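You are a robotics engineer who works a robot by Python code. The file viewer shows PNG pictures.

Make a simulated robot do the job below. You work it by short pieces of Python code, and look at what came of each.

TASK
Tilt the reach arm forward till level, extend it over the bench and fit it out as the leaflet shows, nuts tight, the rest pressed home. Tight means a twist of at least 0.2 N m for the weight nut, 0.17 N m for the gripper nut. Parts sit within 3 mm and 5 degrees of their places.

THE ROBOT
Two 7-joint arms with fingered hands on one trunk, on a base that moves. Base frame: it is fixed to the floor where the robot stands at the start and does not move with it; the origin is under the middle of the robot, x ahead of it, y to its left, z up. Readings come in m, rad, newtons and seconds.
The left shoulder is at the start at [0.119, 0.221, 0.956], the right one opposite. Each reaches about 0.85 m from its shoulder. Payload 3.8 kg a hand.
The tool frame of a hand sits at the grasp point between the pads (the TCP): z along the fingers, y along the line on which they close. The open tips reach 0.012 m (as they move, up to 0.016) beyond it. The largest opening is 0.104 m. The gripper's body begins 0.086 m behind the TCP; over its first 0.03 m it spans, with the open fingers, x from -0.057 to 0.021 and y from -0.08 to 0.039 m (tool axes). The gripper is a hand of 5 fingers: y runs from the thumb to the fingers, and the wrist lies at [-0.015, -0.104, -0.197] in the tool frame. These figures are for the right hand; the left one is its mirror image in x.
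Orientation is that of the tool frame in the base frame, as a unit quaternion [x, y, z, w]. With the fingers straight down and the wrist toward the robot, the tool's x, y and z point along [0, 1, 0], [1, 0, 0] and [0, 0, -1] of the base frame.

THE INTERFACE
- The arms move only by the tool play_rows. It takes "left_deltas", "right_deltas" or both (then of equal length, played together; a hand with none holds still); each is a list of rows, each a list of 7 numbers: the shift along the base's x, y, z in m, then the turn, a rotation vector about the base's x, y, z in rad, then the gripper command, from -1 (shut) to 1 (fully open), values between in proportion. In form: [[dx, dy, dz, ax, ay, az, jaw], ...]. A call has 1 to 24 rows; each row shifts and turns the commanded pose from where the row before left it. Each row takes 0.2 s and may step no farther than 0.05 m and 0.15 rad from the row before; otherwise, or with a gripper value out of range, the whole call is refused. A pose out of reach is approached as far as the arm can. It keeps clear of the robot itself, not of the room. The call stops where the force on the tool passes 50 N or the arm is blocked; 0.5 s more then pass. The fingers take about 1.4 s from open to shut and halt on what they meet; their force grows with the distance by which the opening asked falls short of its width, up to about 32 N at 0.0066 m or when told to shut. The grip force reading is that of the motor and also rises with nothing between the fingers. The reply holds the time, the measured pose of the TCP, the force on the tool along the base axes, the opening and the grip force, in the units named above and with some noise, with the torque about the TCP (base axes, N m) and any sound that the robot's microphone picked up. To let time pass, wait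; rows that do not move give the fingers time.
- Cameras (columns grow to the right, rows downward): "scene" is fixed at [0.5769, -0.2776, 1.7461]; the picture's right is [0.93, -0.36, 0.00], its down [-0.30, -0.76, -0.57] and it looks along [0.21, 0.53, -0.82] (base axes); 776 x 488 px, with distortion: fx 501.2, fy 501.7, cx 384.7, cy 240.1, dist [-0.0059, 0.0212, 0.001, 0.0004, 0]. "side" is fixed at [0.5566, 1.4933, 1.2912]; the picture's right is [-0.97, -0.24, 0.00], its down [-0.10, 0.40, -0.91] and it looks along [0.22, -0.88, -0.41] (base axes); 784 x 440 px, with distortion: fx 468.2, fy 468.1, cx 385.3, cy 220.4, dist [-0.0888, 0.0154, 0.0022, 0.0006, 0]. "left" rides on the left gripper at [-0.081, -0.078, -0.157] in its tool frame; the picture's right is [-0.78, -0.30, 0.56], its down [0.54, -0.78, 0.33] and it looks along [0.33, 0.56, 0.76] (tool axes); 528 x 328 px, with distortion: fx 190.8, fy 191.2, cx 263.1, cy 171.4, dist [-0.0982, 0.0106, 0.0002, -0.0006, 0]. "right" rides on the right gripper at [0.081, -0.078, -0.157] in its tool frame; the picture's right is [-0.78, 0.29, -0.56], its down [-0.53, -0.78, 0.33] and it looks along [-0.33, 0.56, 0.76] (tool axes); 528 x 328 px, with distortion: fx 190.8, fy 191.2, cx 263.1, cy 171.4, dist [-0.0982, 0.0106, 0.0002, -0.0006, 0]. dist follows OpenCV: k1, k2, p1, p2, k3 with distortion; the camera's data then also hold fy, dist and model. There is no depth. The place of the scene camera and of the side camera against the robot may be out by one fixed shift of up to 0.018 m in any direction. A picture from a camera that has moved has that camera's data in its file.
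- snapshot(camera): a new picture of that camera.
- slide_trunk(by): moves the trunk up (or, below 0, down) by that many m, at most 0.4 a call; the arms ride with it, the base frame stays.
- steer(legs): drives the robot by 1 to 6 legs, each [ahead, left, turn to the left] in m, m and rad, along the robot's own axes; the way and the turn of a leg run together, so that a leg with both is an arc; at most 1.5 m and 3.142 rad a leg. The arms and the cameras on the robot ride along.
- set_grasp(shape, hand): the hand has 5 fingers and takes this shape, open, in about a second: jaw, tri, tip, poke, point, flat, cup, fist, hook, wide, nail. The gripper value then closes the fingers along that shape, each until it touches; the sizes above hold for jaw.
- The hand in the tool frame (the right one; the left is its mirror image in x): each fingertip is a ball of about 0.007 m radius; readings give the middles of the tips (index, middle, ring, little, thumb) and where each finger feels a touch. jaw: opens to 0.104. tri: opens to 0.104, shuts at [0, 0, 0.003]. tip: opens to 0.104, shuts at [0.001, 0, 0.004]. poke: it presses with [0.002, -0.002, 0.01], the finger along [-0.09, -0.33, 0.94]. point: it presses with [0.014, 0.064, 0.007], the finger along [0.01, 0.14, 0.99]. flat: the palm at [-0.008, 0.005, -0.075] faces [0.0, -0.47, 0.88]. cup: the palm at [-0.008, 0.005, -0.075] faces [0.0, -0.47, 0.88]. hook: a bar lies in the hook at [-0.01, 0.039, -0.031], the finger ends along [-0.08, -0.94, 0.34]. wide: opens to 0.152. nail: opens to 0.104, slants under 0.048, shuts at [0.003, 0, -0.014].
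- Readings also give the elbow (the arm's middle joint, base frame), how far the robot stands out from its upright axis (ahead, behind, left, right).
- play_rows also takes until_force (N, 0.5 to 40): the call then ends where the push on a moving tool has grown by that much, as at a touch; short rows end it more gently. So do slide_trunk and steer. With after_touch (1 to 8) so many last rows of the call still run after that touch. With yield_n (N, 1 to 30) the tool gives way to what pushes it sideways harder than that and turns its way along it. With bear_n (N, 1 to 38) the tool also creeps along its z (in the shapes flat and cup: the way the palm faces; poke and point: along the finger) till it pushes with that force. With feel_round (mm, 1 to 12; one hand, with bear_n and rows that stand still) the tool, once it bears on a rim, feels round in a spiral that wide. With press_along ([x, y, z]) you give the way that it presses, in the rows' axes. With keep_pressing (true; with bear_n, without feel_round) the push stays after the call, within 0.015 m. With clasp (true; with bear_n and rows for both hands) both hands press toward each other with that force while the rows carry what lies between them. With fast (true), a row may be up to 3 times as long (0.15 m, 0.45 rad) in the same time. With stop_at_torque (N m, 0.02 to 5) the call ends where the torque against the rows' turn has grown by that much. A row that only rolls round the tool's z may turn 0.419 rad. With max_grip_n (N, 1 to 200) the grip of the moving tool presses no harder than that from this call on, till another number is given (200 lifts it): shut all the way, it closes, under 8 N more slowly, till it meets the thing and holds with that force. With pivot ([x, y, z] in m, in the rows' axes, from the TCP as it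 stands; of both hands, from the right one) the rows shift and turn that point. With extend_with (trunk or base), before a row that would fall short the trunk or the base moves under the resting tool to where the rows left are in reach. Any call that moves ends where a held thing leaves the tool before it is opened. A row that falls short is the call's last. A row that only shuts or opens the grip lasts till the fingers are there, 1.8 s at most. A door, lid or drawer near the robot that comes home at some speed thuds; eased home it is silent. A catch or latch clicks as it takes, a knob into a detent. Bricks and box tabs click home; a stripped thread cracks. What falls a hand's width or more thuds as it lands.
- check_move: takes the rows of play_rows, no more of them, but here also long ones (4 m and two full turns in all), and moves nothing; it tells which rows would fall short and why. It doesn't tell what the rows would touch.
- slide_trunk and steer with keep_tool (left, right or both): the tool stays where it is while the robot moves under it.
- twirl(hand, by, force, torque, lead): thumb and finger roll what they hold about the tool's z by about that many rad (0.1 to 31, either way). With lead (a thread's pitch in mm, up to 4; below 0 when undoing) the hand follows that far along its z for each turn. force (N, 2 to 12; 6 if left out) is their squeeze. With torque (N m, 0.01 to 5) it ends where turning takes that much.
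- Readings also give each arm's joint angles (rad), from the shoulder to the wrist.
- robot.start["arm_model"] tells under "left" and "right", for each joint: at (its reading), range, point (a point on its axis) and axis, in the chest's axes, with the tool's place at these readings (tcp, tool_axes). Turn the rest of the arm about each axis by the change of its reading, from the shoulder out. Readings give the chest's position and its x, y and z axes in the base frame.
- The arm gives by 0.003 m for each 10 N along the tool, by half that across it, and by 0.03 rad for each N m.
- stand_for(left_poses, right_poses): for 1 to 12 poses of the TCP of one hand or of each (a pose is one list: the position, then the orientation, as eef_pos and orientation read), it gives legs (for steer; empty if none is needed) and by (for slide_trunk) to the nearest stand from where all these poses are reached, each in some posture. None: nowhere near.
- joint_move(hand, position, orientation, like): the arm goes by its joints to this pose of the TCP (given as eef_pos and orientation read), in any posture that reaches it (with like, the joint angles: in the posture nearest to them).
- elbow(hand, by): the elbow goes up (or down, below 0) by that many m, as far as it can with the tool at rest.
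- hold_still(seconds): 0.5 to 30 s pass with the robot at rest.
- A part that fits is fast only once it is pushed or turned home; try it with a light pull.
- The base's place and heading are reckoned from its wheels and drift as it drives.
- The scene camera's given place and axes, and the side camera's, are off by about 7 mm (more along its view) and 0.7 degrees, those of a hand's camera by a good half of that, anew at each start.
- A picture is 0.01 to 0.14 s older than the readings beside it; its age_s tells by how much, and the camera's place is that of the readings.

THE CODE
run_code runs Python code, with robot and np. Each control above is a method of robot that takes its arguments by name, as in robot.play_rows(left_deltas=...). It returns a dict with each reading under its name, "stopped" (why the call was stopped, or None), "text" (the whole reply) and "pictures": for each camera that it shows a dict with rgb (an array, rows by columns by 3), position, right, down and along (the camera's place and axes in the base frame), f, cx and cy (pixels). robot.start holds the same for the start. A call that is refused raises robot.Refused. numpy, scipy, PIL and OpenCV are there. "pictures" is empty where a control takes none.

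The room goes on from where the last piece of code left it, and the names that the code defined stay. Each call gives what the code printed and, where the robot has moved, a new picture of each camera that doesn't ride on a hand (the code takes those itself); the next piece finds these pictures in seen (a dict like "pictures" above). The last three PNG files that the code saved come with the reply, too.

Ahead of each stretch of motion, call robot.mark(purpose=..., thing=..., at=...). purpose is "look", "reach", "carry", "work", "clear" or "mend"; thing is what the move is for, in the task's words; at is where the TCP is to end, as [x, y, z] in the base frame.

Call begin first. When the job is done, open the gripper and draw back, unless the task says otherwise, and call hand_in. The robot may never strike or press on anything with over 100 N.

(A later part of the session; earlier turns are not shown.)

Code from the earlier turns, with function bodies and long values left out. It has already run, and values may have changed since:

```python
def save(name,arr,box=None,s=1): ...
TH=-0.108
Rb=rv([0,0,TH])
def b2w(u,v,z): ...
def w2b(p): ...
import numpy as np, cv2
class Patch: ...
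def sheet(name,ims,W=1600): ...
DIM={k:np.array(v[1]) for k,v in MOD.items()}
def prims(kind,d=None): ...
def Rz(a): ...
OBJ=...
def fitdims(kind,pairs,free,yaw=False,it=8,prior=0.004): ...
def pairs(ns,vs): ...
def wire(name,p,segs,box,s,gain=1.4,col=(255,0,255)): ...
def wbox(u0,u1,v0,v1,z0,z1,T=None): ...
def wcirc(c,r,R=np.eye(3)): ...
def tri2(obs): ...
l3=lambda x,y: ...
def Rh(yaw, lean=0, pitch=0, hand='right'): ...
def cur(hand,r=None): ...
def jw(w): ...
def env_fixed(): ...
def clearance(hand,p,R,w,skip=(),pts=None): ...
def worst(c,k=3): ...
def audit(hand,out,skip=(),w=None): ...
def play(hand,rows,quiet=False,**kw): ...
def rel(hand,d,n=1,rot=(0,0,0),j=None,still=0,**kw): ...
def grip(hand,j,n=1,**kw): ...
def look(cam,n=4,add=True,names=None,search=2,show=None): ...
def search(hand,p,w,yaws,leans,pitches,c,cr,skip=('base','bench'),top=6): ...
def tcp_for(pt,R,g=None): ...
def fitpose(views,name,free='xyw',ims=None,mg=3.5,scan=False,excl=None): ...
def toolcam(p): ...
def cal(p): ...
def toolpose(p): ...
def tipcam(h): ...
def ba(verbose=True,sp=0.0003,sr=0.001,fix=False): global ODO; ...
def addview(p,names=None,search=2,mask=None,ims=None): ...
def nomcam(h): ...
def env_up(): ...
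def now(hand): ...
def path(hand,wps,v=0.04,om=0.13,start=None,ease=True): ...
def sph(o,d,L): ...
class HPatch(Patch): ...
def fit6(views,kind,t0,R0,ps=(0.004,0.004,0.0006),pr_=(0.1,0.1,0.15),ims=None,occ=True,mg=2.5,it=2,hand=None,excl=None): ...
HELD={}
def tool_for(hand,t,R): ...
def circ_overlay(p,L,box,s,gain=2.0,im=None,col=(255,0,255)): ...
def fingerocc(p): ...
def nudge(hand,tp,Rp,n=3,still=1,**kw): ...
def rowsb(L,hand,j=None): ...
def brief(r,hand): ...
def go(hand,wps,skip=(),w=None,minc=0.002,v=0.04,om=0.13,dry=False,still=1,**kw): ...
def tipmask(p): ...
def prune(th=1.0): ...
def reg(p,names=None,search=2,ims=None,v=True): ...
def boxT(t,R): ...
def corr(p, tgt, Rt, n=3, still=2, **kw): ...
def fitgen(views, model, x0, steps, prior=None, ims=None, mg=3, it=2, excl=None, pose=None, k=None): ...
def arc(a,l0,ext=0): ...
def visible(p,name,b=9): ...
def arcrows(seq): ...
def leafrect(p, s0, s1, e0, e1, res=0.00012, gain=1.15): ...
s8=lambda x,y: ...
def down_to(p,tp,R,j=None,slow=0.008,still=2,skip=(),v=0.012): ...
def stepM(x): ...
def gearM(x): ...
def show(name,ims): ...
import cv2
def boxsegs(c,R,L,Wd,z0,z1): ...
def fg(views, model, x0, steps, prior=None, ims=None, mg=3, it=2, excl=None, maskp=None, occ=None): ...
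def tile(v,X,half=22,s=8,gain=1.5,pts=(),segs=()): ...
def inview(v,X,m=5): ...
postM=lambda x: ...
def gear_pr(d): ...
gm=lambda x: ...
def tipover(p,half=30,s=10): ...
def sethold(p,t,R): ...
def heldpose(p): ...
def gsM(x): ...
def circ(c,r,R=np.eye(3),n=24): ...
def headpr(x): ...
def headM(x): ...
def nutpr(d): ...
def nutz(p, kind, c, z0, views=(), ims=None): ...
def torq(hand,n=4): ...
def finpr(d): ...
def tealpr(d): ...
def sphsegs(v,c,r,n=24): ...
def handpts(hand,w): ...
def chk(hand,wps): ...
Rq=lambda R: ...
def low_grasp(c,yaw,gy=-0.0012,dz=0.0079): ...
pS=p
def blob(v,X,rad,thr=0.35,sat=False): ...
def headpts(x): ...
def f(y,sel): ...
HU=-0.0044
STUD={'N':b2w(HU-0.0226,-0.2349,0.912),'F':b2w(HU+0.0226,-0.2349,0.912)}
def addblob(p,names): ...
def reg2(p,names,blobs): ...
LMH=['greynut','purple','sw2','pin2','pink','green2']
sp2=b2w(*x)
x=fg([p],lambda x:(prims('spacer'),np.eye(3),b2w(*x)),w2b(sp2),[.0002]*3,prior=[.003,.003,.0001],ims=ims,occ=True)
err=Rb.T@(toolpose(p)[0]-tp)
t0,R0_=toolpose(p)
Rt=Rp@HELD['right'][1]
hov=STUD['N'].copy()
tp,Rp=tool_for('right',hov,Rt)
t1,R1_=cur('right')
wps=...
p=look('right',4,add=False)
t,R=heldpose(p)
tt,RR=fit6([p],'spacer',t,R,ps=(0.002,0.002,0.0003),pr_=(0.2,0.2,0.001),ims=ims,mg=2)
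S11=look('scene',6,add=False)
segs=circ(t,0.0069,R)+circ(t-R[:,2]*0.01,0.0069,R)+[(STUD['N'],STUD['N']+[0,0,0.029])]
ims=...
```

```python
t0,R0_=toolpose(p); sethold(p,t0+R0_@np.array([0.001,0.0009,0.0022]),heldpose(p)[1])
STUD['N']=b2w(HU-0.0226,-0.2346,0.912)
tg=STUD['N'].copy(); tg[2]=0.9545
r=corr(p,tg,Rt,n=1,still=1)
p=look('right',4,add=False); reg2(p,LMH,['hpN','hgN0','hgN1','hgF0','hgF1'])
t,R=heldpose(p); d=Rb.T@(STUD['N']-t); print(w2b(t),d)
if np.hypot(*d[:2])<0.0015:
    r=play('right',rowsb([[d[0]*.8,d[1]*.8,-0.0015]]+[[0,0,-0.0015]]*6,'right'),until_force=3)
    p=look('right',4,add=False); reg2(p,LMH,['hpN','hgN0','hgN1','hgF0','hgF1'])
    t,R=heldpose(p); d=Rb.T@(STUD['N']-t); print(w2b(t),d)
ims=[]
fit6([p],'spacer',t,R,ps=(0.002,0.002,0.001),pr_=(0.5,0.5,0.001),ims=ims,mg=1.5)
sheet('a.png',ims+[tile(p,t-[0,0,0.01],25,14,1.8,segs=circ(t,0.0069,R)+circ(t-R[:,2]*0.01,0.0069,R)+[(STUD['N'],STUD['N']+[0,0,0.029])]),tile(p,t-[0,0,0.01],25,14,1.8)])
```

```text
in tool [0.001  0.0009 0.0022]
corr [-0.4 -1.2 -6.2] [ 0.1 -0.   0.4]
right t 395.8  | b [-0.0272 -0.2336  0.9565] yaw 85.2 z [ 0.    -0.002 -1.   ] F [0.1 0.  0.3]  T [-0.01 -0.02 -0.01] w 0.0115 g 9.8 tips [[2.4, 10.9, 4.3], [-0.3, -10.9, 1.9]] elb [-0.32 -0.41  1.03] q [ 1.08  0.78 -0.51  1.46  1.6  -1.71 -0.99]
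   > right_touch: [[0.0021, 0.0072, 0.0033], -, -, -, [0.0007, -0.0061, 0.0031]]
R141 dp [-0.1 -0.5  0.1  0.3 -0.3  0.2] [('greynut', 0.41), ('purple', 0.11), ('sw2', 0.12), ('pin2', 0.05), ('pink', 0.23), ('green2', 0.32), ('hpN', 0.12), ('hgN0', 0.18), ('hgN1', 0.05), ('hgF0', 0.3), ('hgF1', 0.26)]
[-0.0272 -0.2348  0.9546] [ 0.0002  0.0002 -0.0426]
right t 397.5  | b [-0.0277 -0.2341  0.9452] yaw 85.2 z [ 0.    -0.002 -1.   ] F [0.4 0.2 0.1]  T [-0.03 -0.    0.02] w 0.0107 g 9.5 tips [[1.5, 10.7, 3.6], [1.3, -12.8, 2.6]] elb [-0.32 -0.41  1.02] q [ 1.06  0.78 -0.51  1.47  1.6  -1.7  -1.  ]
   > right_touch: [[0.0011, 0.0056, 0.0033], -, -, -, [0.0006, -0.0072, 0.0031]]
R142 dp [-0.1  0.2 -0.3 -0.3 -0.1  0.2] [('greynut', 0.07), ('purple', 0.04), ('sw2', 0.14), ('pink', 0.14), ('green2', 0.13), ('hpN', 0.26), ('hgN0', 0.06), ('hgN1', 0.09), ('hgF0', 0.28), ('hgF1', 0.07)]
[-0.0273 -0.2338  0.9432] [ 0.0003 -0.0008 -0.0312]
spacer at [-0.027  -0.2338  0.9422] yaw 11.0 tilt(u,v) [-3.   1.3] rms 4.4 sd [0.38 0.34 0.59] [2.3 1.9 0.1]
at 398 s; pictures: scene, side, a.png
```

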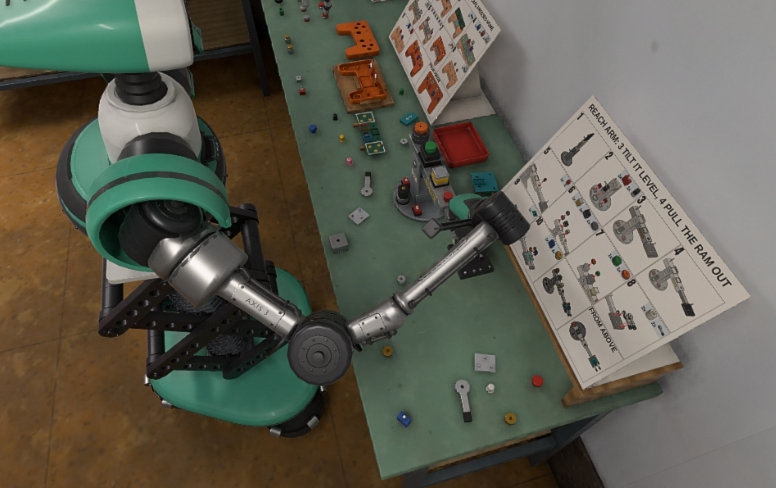

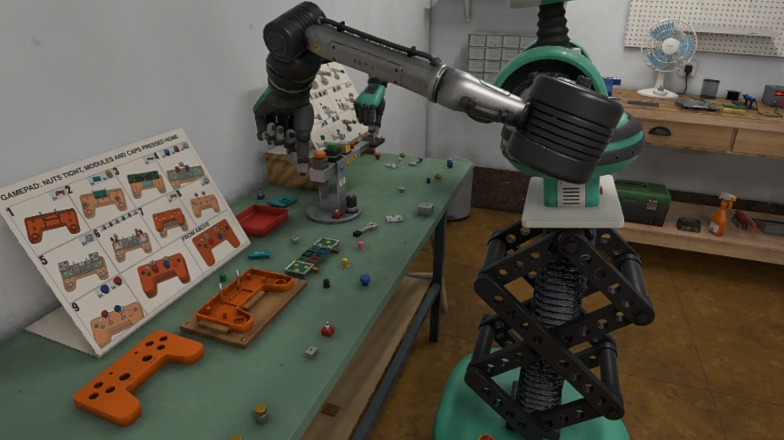

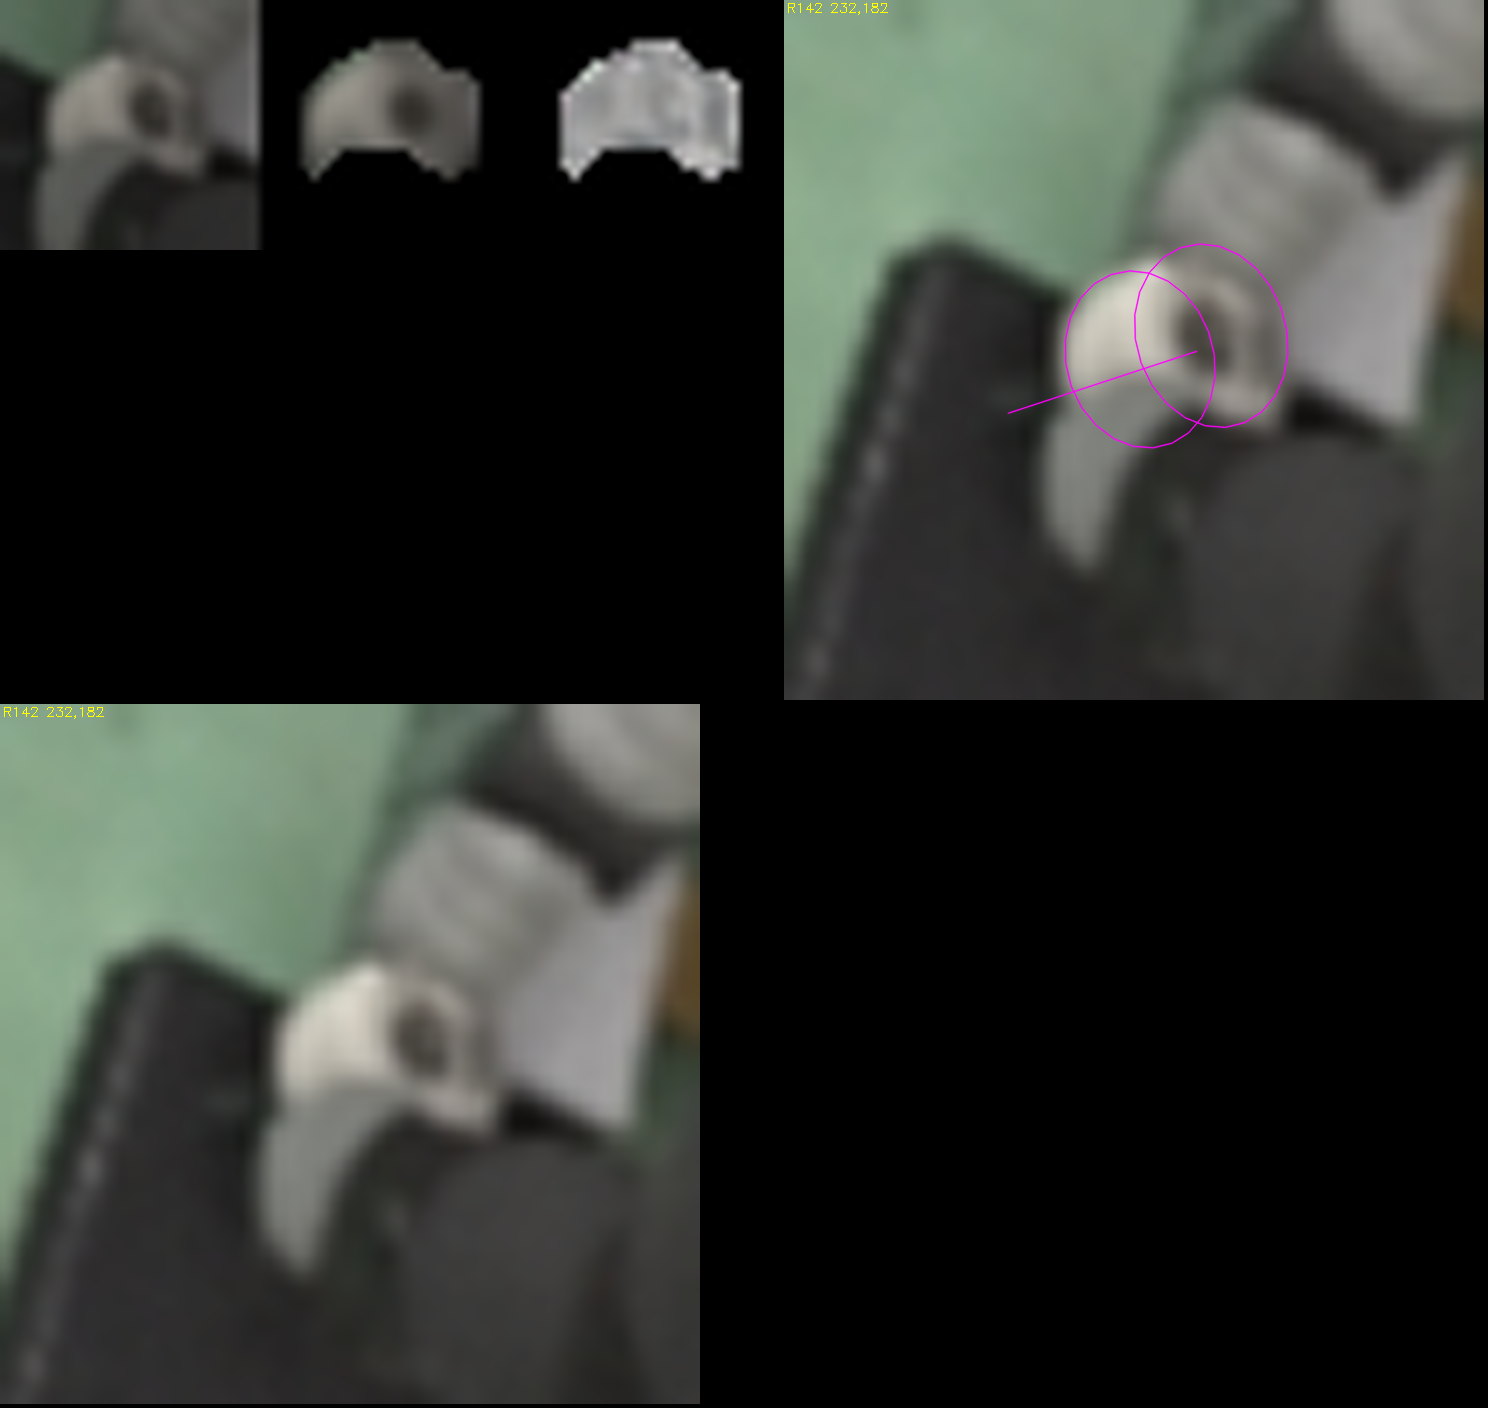

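```python
r=play('right',rowsb([[0,-0.0004,-0.003]]*2+[[0,0,-0.004]]*3+[[0,0,-0.0015]]*6,'right'),until_force=4)
p=look('right',4,add=False); reg2(p,LMH,['hpN','hgN0','hgN1','hgF0','hgF1'])
t,R=heldpose(p); d=Rb.T@(STUD['N']-t); print(w2b(t),d,w2b(toolpose(p)[0]))
sheet('a.png',[tile(p,t-[0,0,0.005],25,14,1.8,segs=circ(t,0.0069,R)+circ(t-R[:,2]*0.01,0.0069,R)+[(STUD['N'],STUD['N']+[0,0,0.029])]),tile(p,t-[0,0,0.005],25,14,1.8)])
```

```text
right t 399.9 STOP stopped in row 10 (right hand): the force on the tool changed by as much as was asked; the | b [-0.0279 -0.2338  0.9263] yaw 85.2 z [ 0.    -0.002 -1.   ] F [-0.   1.1  1.4]  T [0.01 0.   0.01] w 0.007 g 9.8 tips [[1.5, 10.7, 3.6], [-0.2, -10.9, 2.7]] elb [-0.33 -0.41  1.01] q [ 1.01  0.78 -0.51  1.47  1.58 -1.66 -1.03]
   > right_touch: [[0.001, 0.0069, 0.0041], -, -, -, [-0.0003, -0.0055, 0.0028]]
R143 dp [ 1.  -0.8  0.5 -1.  -0.3 -0. ] [('greynut', 0.15), ('purple', 0.35), ('sw2', 0.2), ('pink', 0.13), ('green2', 0.21), ('hpN', 0.33), ('hgN0', 0.07), ('hgN1', 0.22), ('hgF0', 0.22), ('hgF1', 0.16)]
[-0.0277 -0.2345  0.9232] [ 0.0007 -0.0001 -0.0112] [-0.0268 -0.2355  0.9254]
at 400 s; pictures: scene, side, a.png
```

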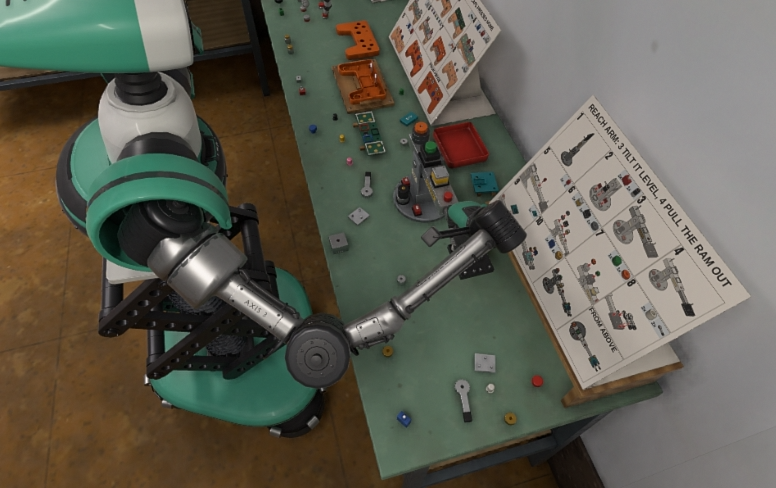

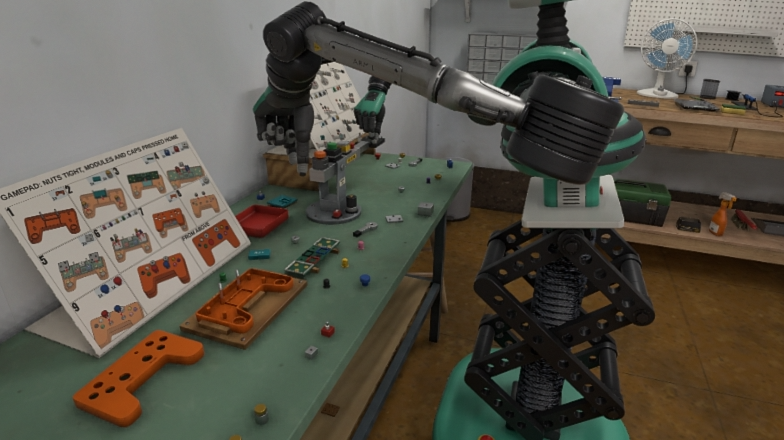

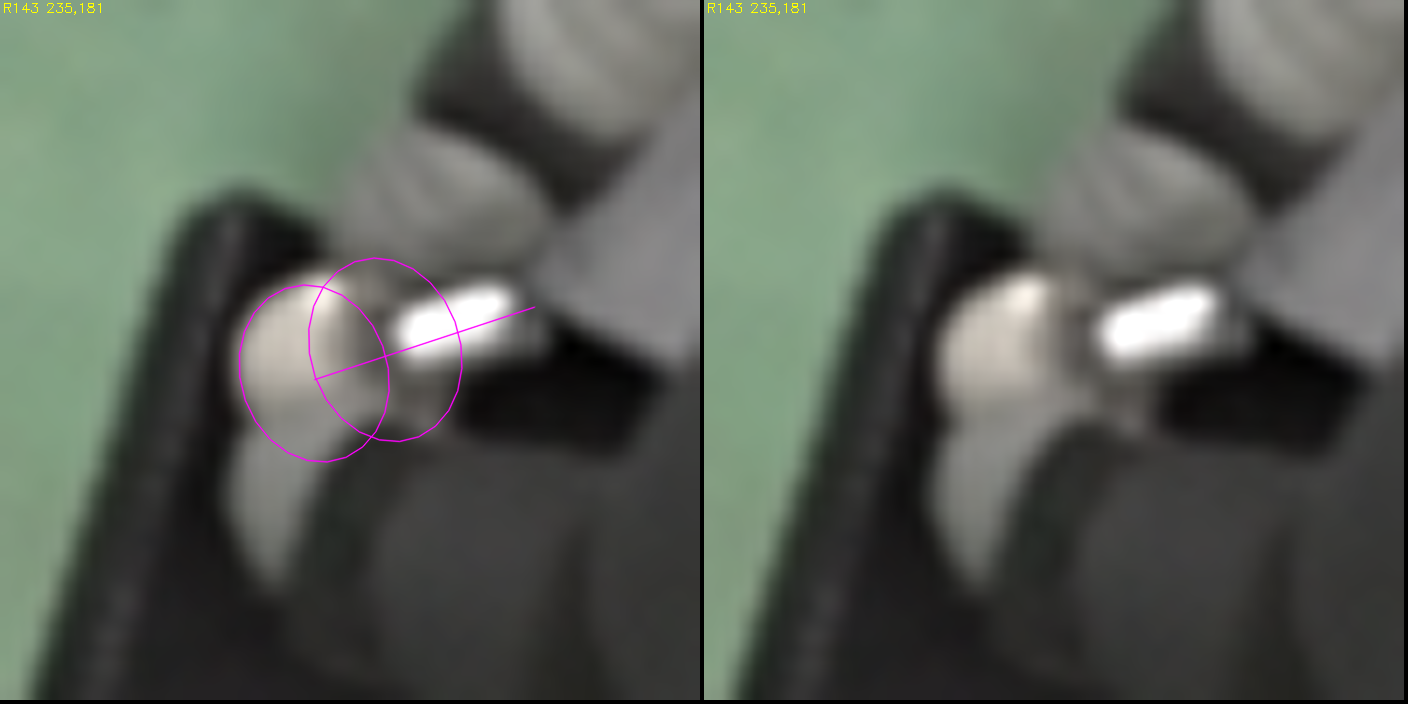

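```python
OBJ['spN']=dict(kind='spacer',p=STUD['N']+[0,0,0.011],yaw=0.); OBJ['spF']['p'][2]=0.923
t0,R0_=toolpose(p)
robot.mark(purpose='clear',thing='second white spacer',at=[float(x) for x in t0+[0,0,0.04]])
r=play('right',rowsb([[-0.0003,0,0.001]],'right',jw(0.023)),quiet=True)
DL=52; y1=72.3+DL
tp,R=low_grasp(OBJ['finger1']['p'],y1,gy=-0.001,dz=0.0085)
t1,R1_=cur('right')
robot.mark(purpose='reach',thing='first gear finger',at=[float(x) for x in tp])
wps=[(t1+[0,0,0.042],R1_,None,0.018),(b2w(-0.10,-0.15,0.97),Rh(95,0),jw(0.034)),(b2w(-0.14,0.03,0.89),Rh(y1-4,0),jw(0.042)),(tp+[0,0,0.03],R,jw(0.042),0.03)]
r=go('right',wps,skip=('spN','headp','ram'),still=2)
ims=[]
p=look('right',4,add=False); reg(p,['pink','yellow','bluecap','sw1','greynut2','finger1'],ims=ims)
fm_=lambda x:(prims('finger'),Rz(TH+x[3]),b2w(*x[:3]))
x=fg([p],fm_,np.r_[w2b(OBJ['finger1']['p'])[:2],0.7897,OBJ['finger1']['yaw']-TH],[.0002]*3+[.01],prior=[.003,.003,.0001,.2],ims=ims,occ=True)
print('err',np.round(Rb.T@(toolpose(p)[0]-tp)*1e3,1),np.degrees(x[3]))
S11=look('scene',6,add=False)
sheet('a.png',ims+[tile(S11,b2w(HU,-0.255,0.92),30,10,1.6)]); save('b.png',p['rgb'],None,2.5)
```

```text
rows 14 clear [('studN', 8.7), ('pivN', 10.0), ('studF', 24.8), ('green2', 30.5)] ik [0.7, 0.69, 0.72, 0.78, 0.82, 0.8]
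right t 404.2  | b [-0.1339  0.0561  0.8202] yaw 124.3 z [ 0.004 -0.    -1.   ] F [0.3 0.1 0.7] Fm [0.  0.  0.1] T [-0.04 -0.02  0.  ] w 0.0374 g 0.1 tips [[0.5, 27.2, 4.7], [0.0, -28.6, 3.3]] elb [-0.28 -0.26  0.96] q [ 1.    0.25 -0.94  1.49  1.42 -1.6  -1.18]
R144 dp [-0.5  0.4  0.  -0.   0.1  0.5] [('bluecap', 0.13), ('sw1', 0.07), ('finger1', 0.35)] dropped []
x [-0.1333  0.0532  0.7896  1.2645] sd [0.07 0.08 0.11 3.11] rms 5.4
err [ 1.1 -0.1 28.8] 72.44776654921422
at 404 s; pictures: scene, side, a.png, b.png
```

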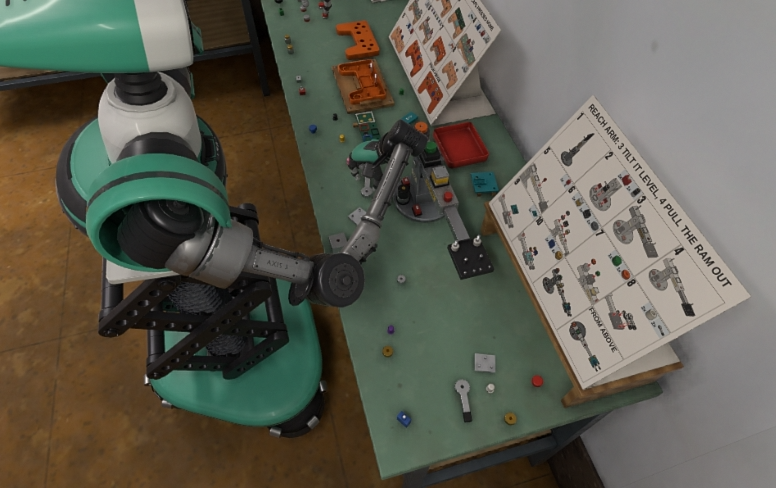

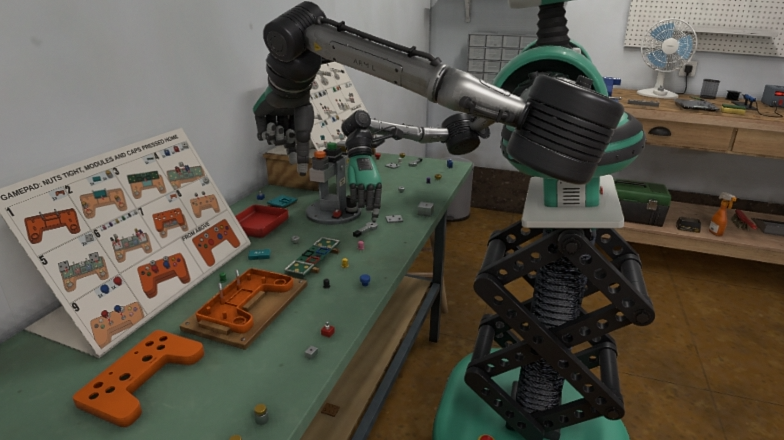

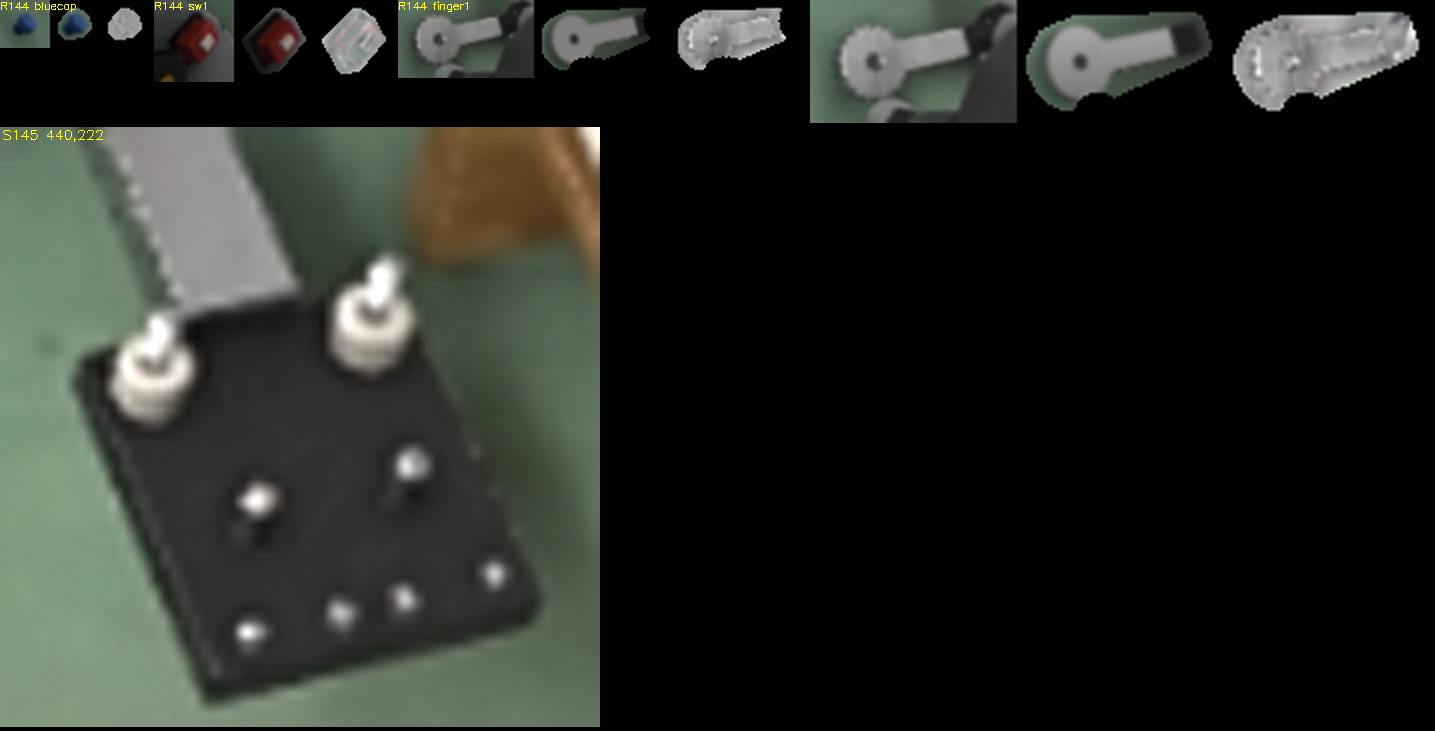

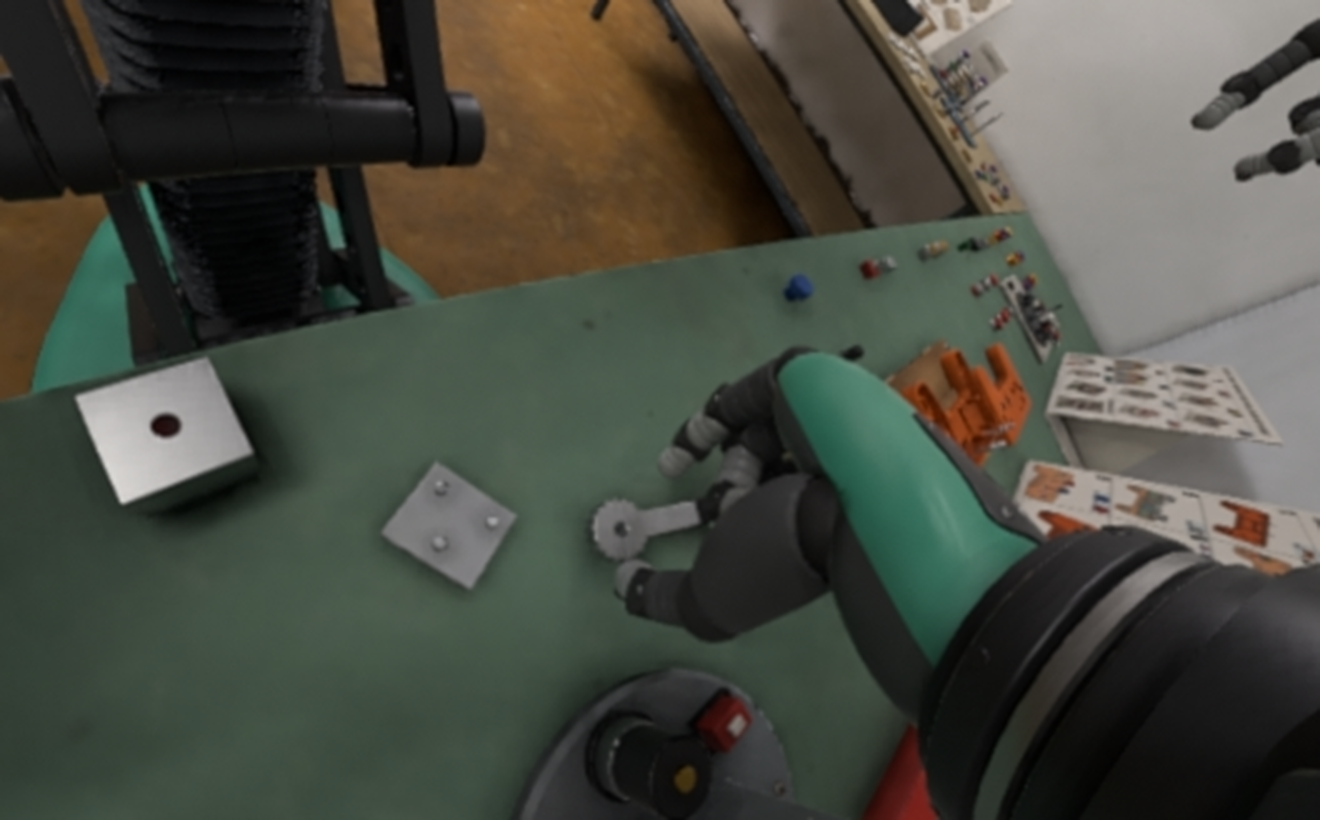

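```python
fp=b2w(*x[:3]); fy=TH+x[3]
tp,R=low_grasp(fp,np.degrees(x[3])+DL,gy=-0.001,dz=0.0083)
r=down_to(p,tp,R,skip=('finger1',))
p=look('right',4,add=False); reg(p,['pink','yellow','bluecap','sw1','sw2']); ims=[]
def palm_mask(p):
    # pixels of the curled fingers and the thumb's base, which do not move with the pinch
    m=np.zeros(p['rgb'].shape[:2],np.uint8)
    cv2.fillPoly(m,[np.array([[279,205],[281,196],[287,178],[330,150],[400,200],[400,280],[290,270],[274,240],[275,225],[282,210]],np.int32)],1); return m>0
PM=palm_mask(p)
x=fg([p],fm_,x,[.0002]*3+[.01],prior=[.003,.003,.0001,.2],ims=ims,occ=True,excl={p['name']:PM})
tp,R=low_grasp(b2w(*x[:3]),np.degrees(x[3])+DL,gy=-0.001,dz=0.0083)
err=Rb.T@(toolpose(p)[0]-tp); print('err',np.round(err*1e3,1),np.degrees(x[3]))
sheet('a.png',ims+[tipover(p,40)])
```

```text
rows 5 clear [('bench', 0.8), ('green2', 12.5), ('step', 13.2), ('tower', 20.2)] ik [0.8, 0.79, 0.79]
right t 405.7  | b [-0.1358  0.056   0.7942] yaw 124.3 z [-0.004  0.    -1.   ] F [ 0.9 -0.8  1.2] Fm [-0.2  0.2 -0. ] T [0.01 0.06 0.02] w 0.0377 g 0.0 tips [[0.5, 27.2, 4.7], [0.0, -28.6, 3.3]] elb [-0.28 -0.26  0.95] q [ 0.96  0.25 -0.95  1.44  1.4  -1.56 -1.23]
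   > right_touch: [[0.0032, 0.0303, 0.0129], -, -, -, -]
R146 dp [ 0.3  0.7  1.4  0.5 -0.4  0.4] [('bluecap', 0.12), ('sw1', 0.25)] dropped []
x [-0.1331  0.053   0.7896  1.2515] sd [0.09 0.12 0.12 6.77] rms 5.3
err [0.5 0.3 0.5] 71.70426986462067
at 406 s; pictures: scene, side, a.png
```

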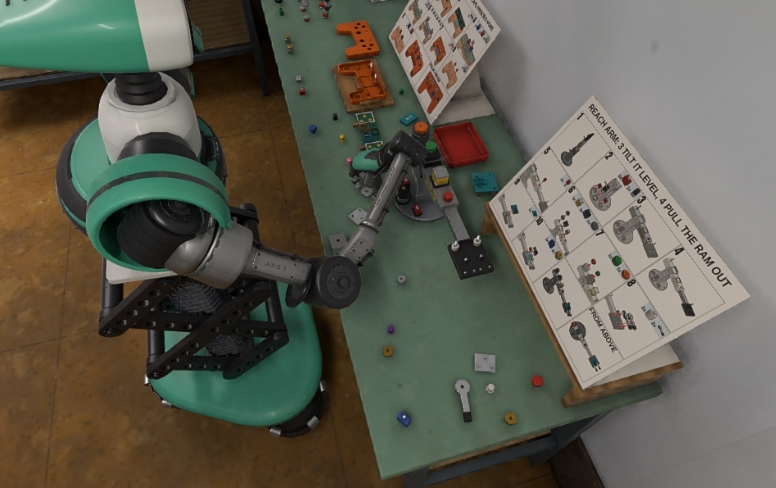

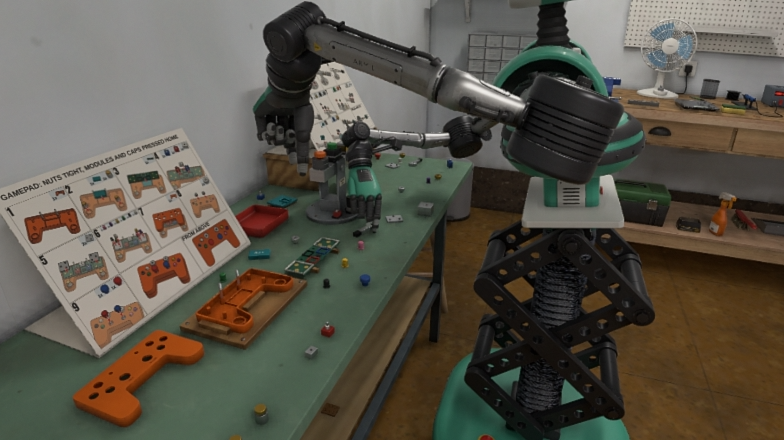

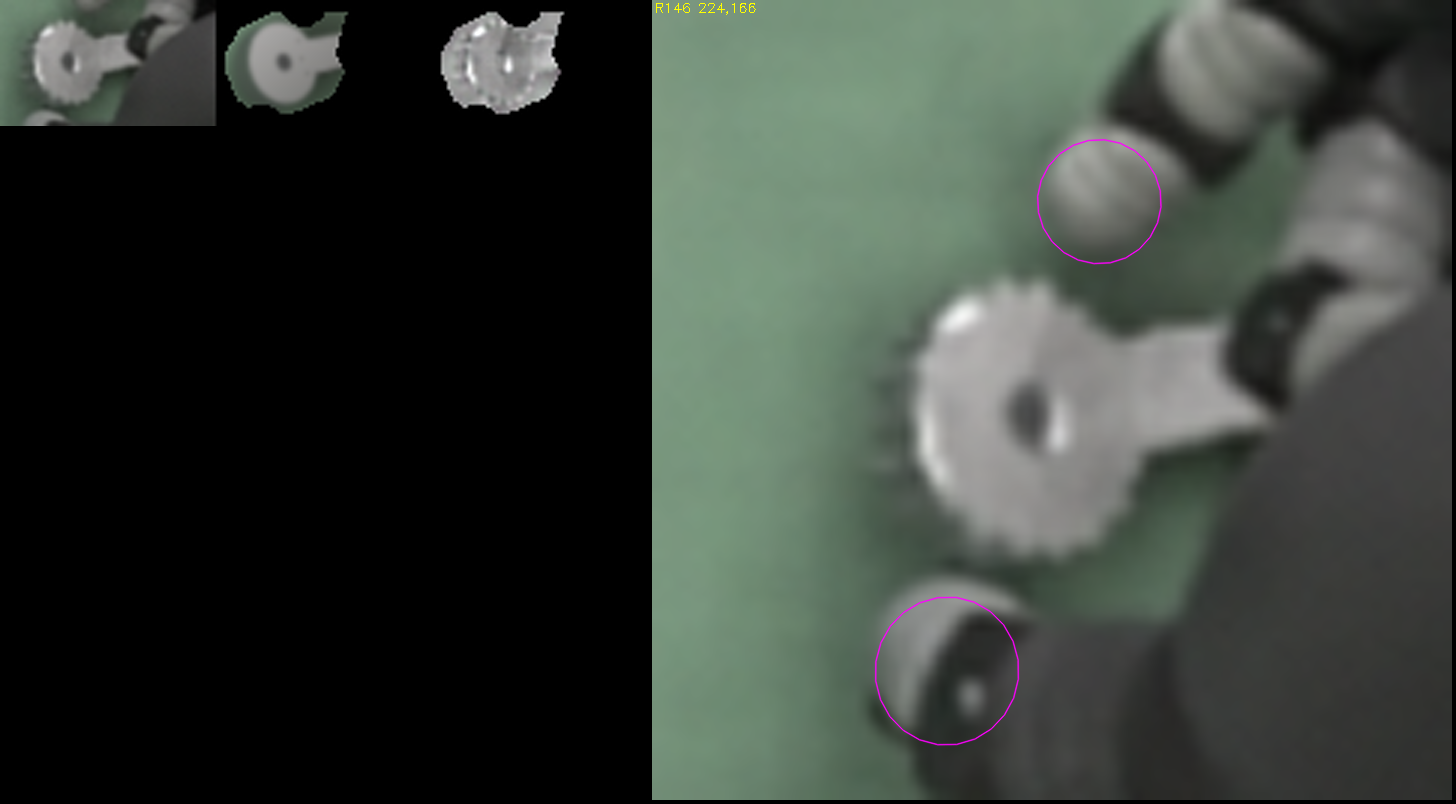

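```python
pF0=p
r=play('right',rowsb([[-0.0004,-0.0002,-0.001]],'right')+[[0,0,0,0,0,0,-1.]]*4,max_grip_n=16)
OBJ['finger1']['gone']=True
p=look('right',4,add=False); reg(p,['bluecap','sw1']); ims=[]
S11=look('scene',8,add=False); D9=look('side',8,add=False)
t,R=fit6([p],'finger',b2w(*x[:3]),Rz(TH+np.radians(72.3)),ps=(0.002,0.002,0.0002),pr_=(0.003,0.003,0.1),ims=ims,excl=PM)
def finsegs(t,R,z=0):
    d=DIM['finger']; w=d[2]/2
    P=[t+R@np.array([a,b,z]) for a,b in((0.0127,w),(d[4],w),(d[4],-w),(0.0127,-w))]
    return circ(t+R[:,2]*z,d[0],R)+circ(t+R[:,2]*z,0.003,R,12)+list(zip(P[:-1],P[1:]))
segs=finsegs(t,R)
sethold(p,t,R); pF1=p
ims+=[tile(p,t,35,10,1.6,segs=segs),tile(S11,t+R[:,0]*0.025,20,14,1.5,segs=segs),tile(D9,t+R[:,0]*0.025,20,14,1.5,segs=segs)]
sheet('a.png',ims)
```

```text
right t 407.4  | b [-0.1348  0.0535  0.7927] yaw 124.3 z [-0.003  0.001 -1.   ] F [-1.  -1.1  2.7] Fm [ 0.6 -0.5  3.1] T [ 0.04  0.01 -0.04] w 0.0223 g 16.0 tips [[0.4, 16.3, 4.6], [-0.4, -18.7, 3.2]] elb [-0.28 -0.26  0.95] q [ 0.96  0.25 -0.95  1.44  1.4  -1.56 -1.23]
   > right_touch: [[0.0011, 0.0134, 0.0046], -, -, -, [0.0008, -0.0141, 0.0027]]
R147 dp [ 0.1 -0.4 -0.4 -0.5 -0.1  0.1] [('bluecap', 0.17), ('sw1', 0.04)] dropped []
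finger at [-0.1339  0.0534  0.7894] yaw 69.0 tilt(u,v) [-0.1 -0. ] rms 5.0 sd [0.11 0.19 0.21] [0.2 0.2 0.5]
in tool [0.0002 0.0005 0.0032]
at 407 s; pictures: scene, side, a.png
```

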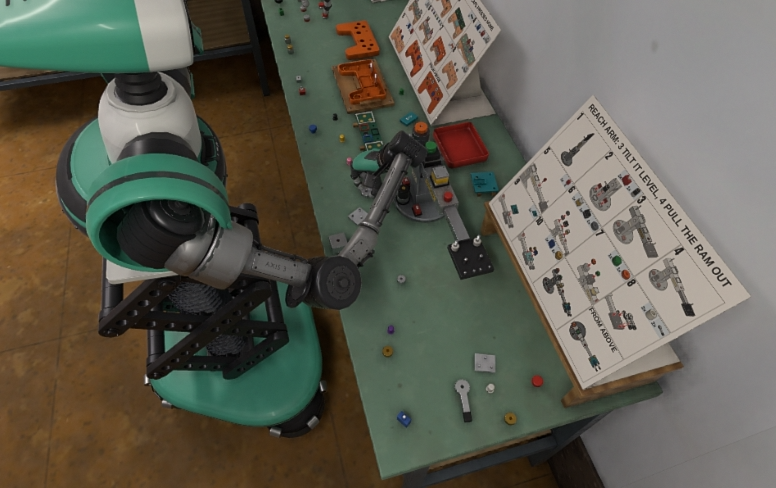

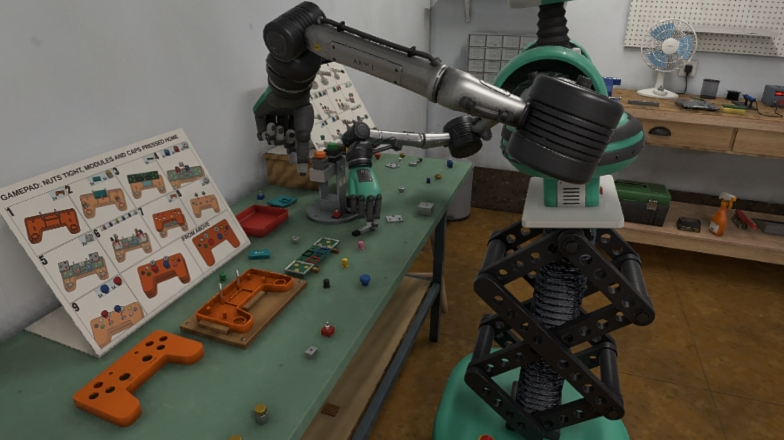

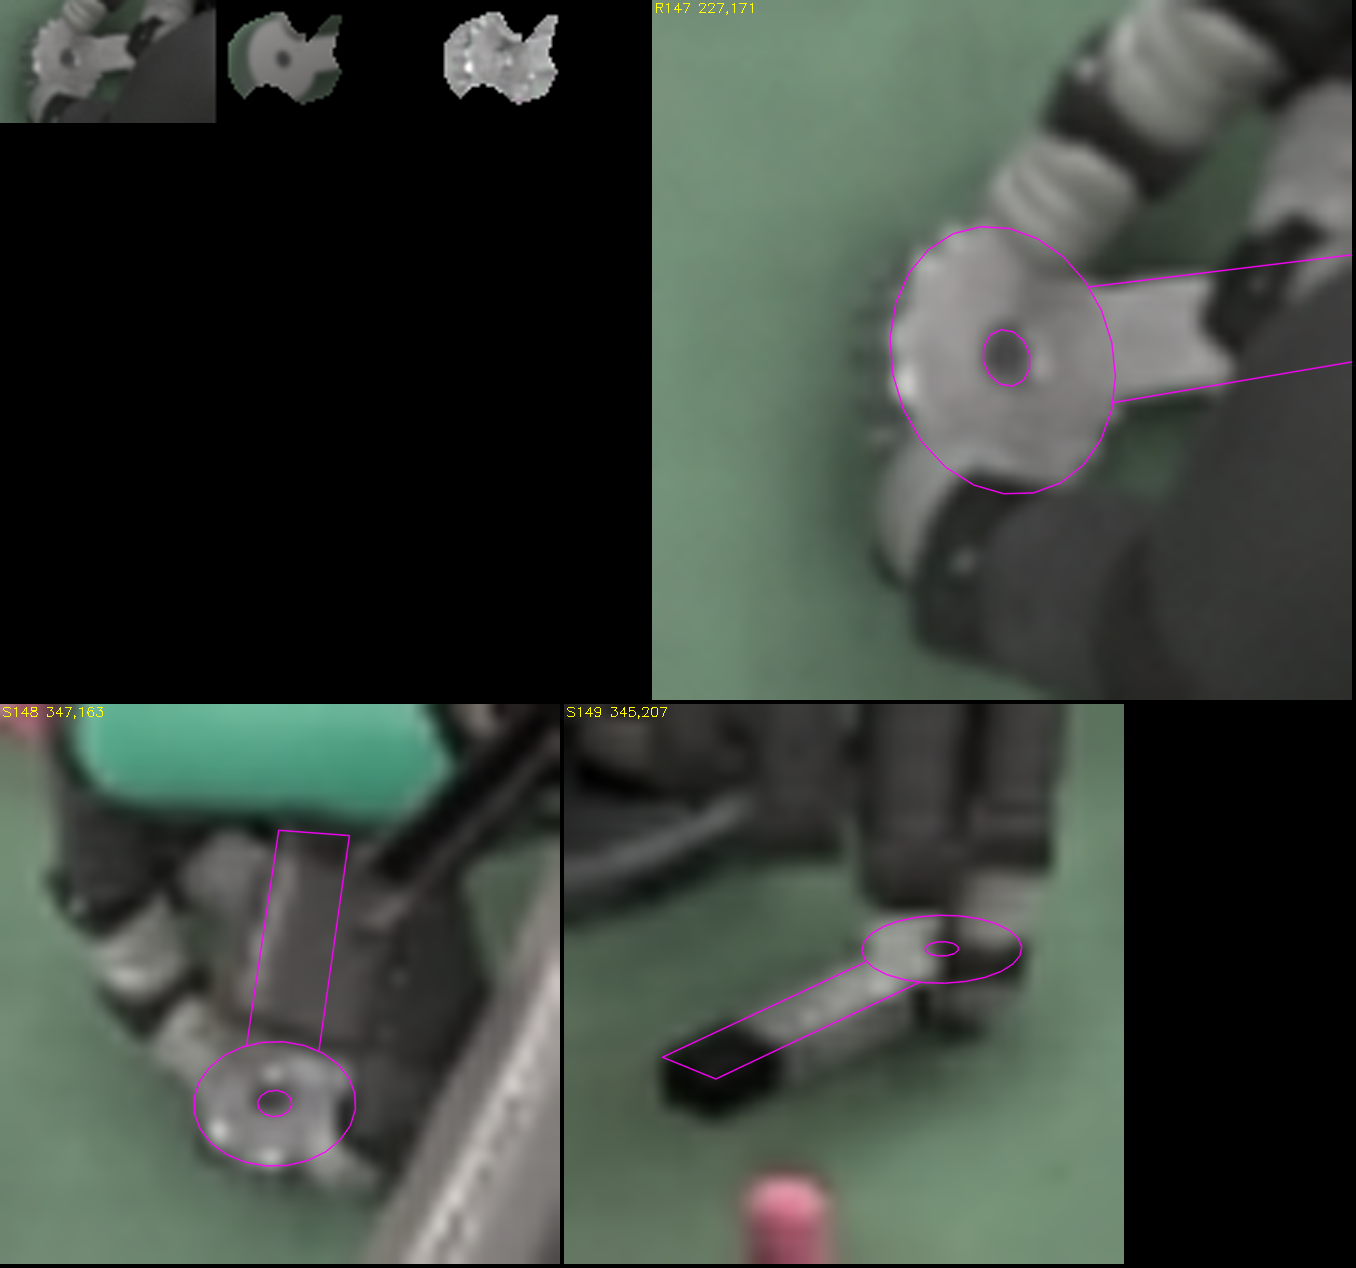

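```python
PIV={'N':b2w(HU-0.0155,-0.2714,0.913),'F':b2w(HU+0.0155,-0.2714,0.913)}
Rt=Rz(TH-np.pi/2); tgt=PIV['F']+[0,0,0.0094]
robot.mark(purpose='carry',thing='first gear finger',at=[float(a) for a in tool_for('right',tgt,Rt)[0]])
t1,R1_=cur('right')
r=go('right',[(t1+[0,0,0.012],R1_,None,0.006),(t1+Rb@np.array([-0.005,-0.005,0.06]),R1_,None,0.02)],skip=('bench',),w=0.03,still=0)
p=look('right',4,add=False); reg(p,['bluecap','sw1','sw2','motor2']); ims=[]
S11=look('scene',8,add=False); D9=look('side',8,add=False)
t,R=heldpose(p)
segs=finsegs(t,R)
fit6([p],'finger',t,R,ps=(0.002,0.002,0.0002),pr_=(0.1,0.1,0.1),ims=ims,excl=PM)
ims+=[tile(p,t,35,10,1.6,segs=segs),tile(S11,t+R[:,0]*0.025,20,14,1.5,segs=segs),tile(D9,t+R[:,0]*0.025,20,14,1.5,segs=segs)]
sheet('a.png',ims)
```

```text
rows 6 clear [('green2', 13.7), ('step', 14.7), ('tower', 21.4), ('gear', 24.5)] ik [0.79, 0.82, 0.8]
right t 409.0  | b [-0.1417  0.0495  0.8514] yaw 124.3 z [-0.003  0.001 -1.   ] F [0.1 0.2 0. ]  T [0.02 0.02 0.  ] w 0.0211 g 16.3 tips [[0.4, 16.3, 4.6], [-0.4, -18.7, 3.2]] elb [-0.27 -0.27  0.97] q [ 1.02  0.28 -0.92  1.56  1.46 -1.63 -1.11]
   > right_touch: [[0.0016, 0.0119, 0.0043], -, -, -, [0.0003, -0.013, 0.0034]]
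R150 dp [ 0.2  0.3  0.   0.  -0.1 -0. ] [('bluecap', 0.05), ('sw1', 0.04)] dropped []
finger at [-0.1403  0.0482  0.8473] yaw 68.7 tilt(u,v) [-1.9 -0.2] rms 5.7 sd [0.17 0.24 0.26] [1.9 1.9 1. ]
at 409 s; pictures: scene, side, a.png
```

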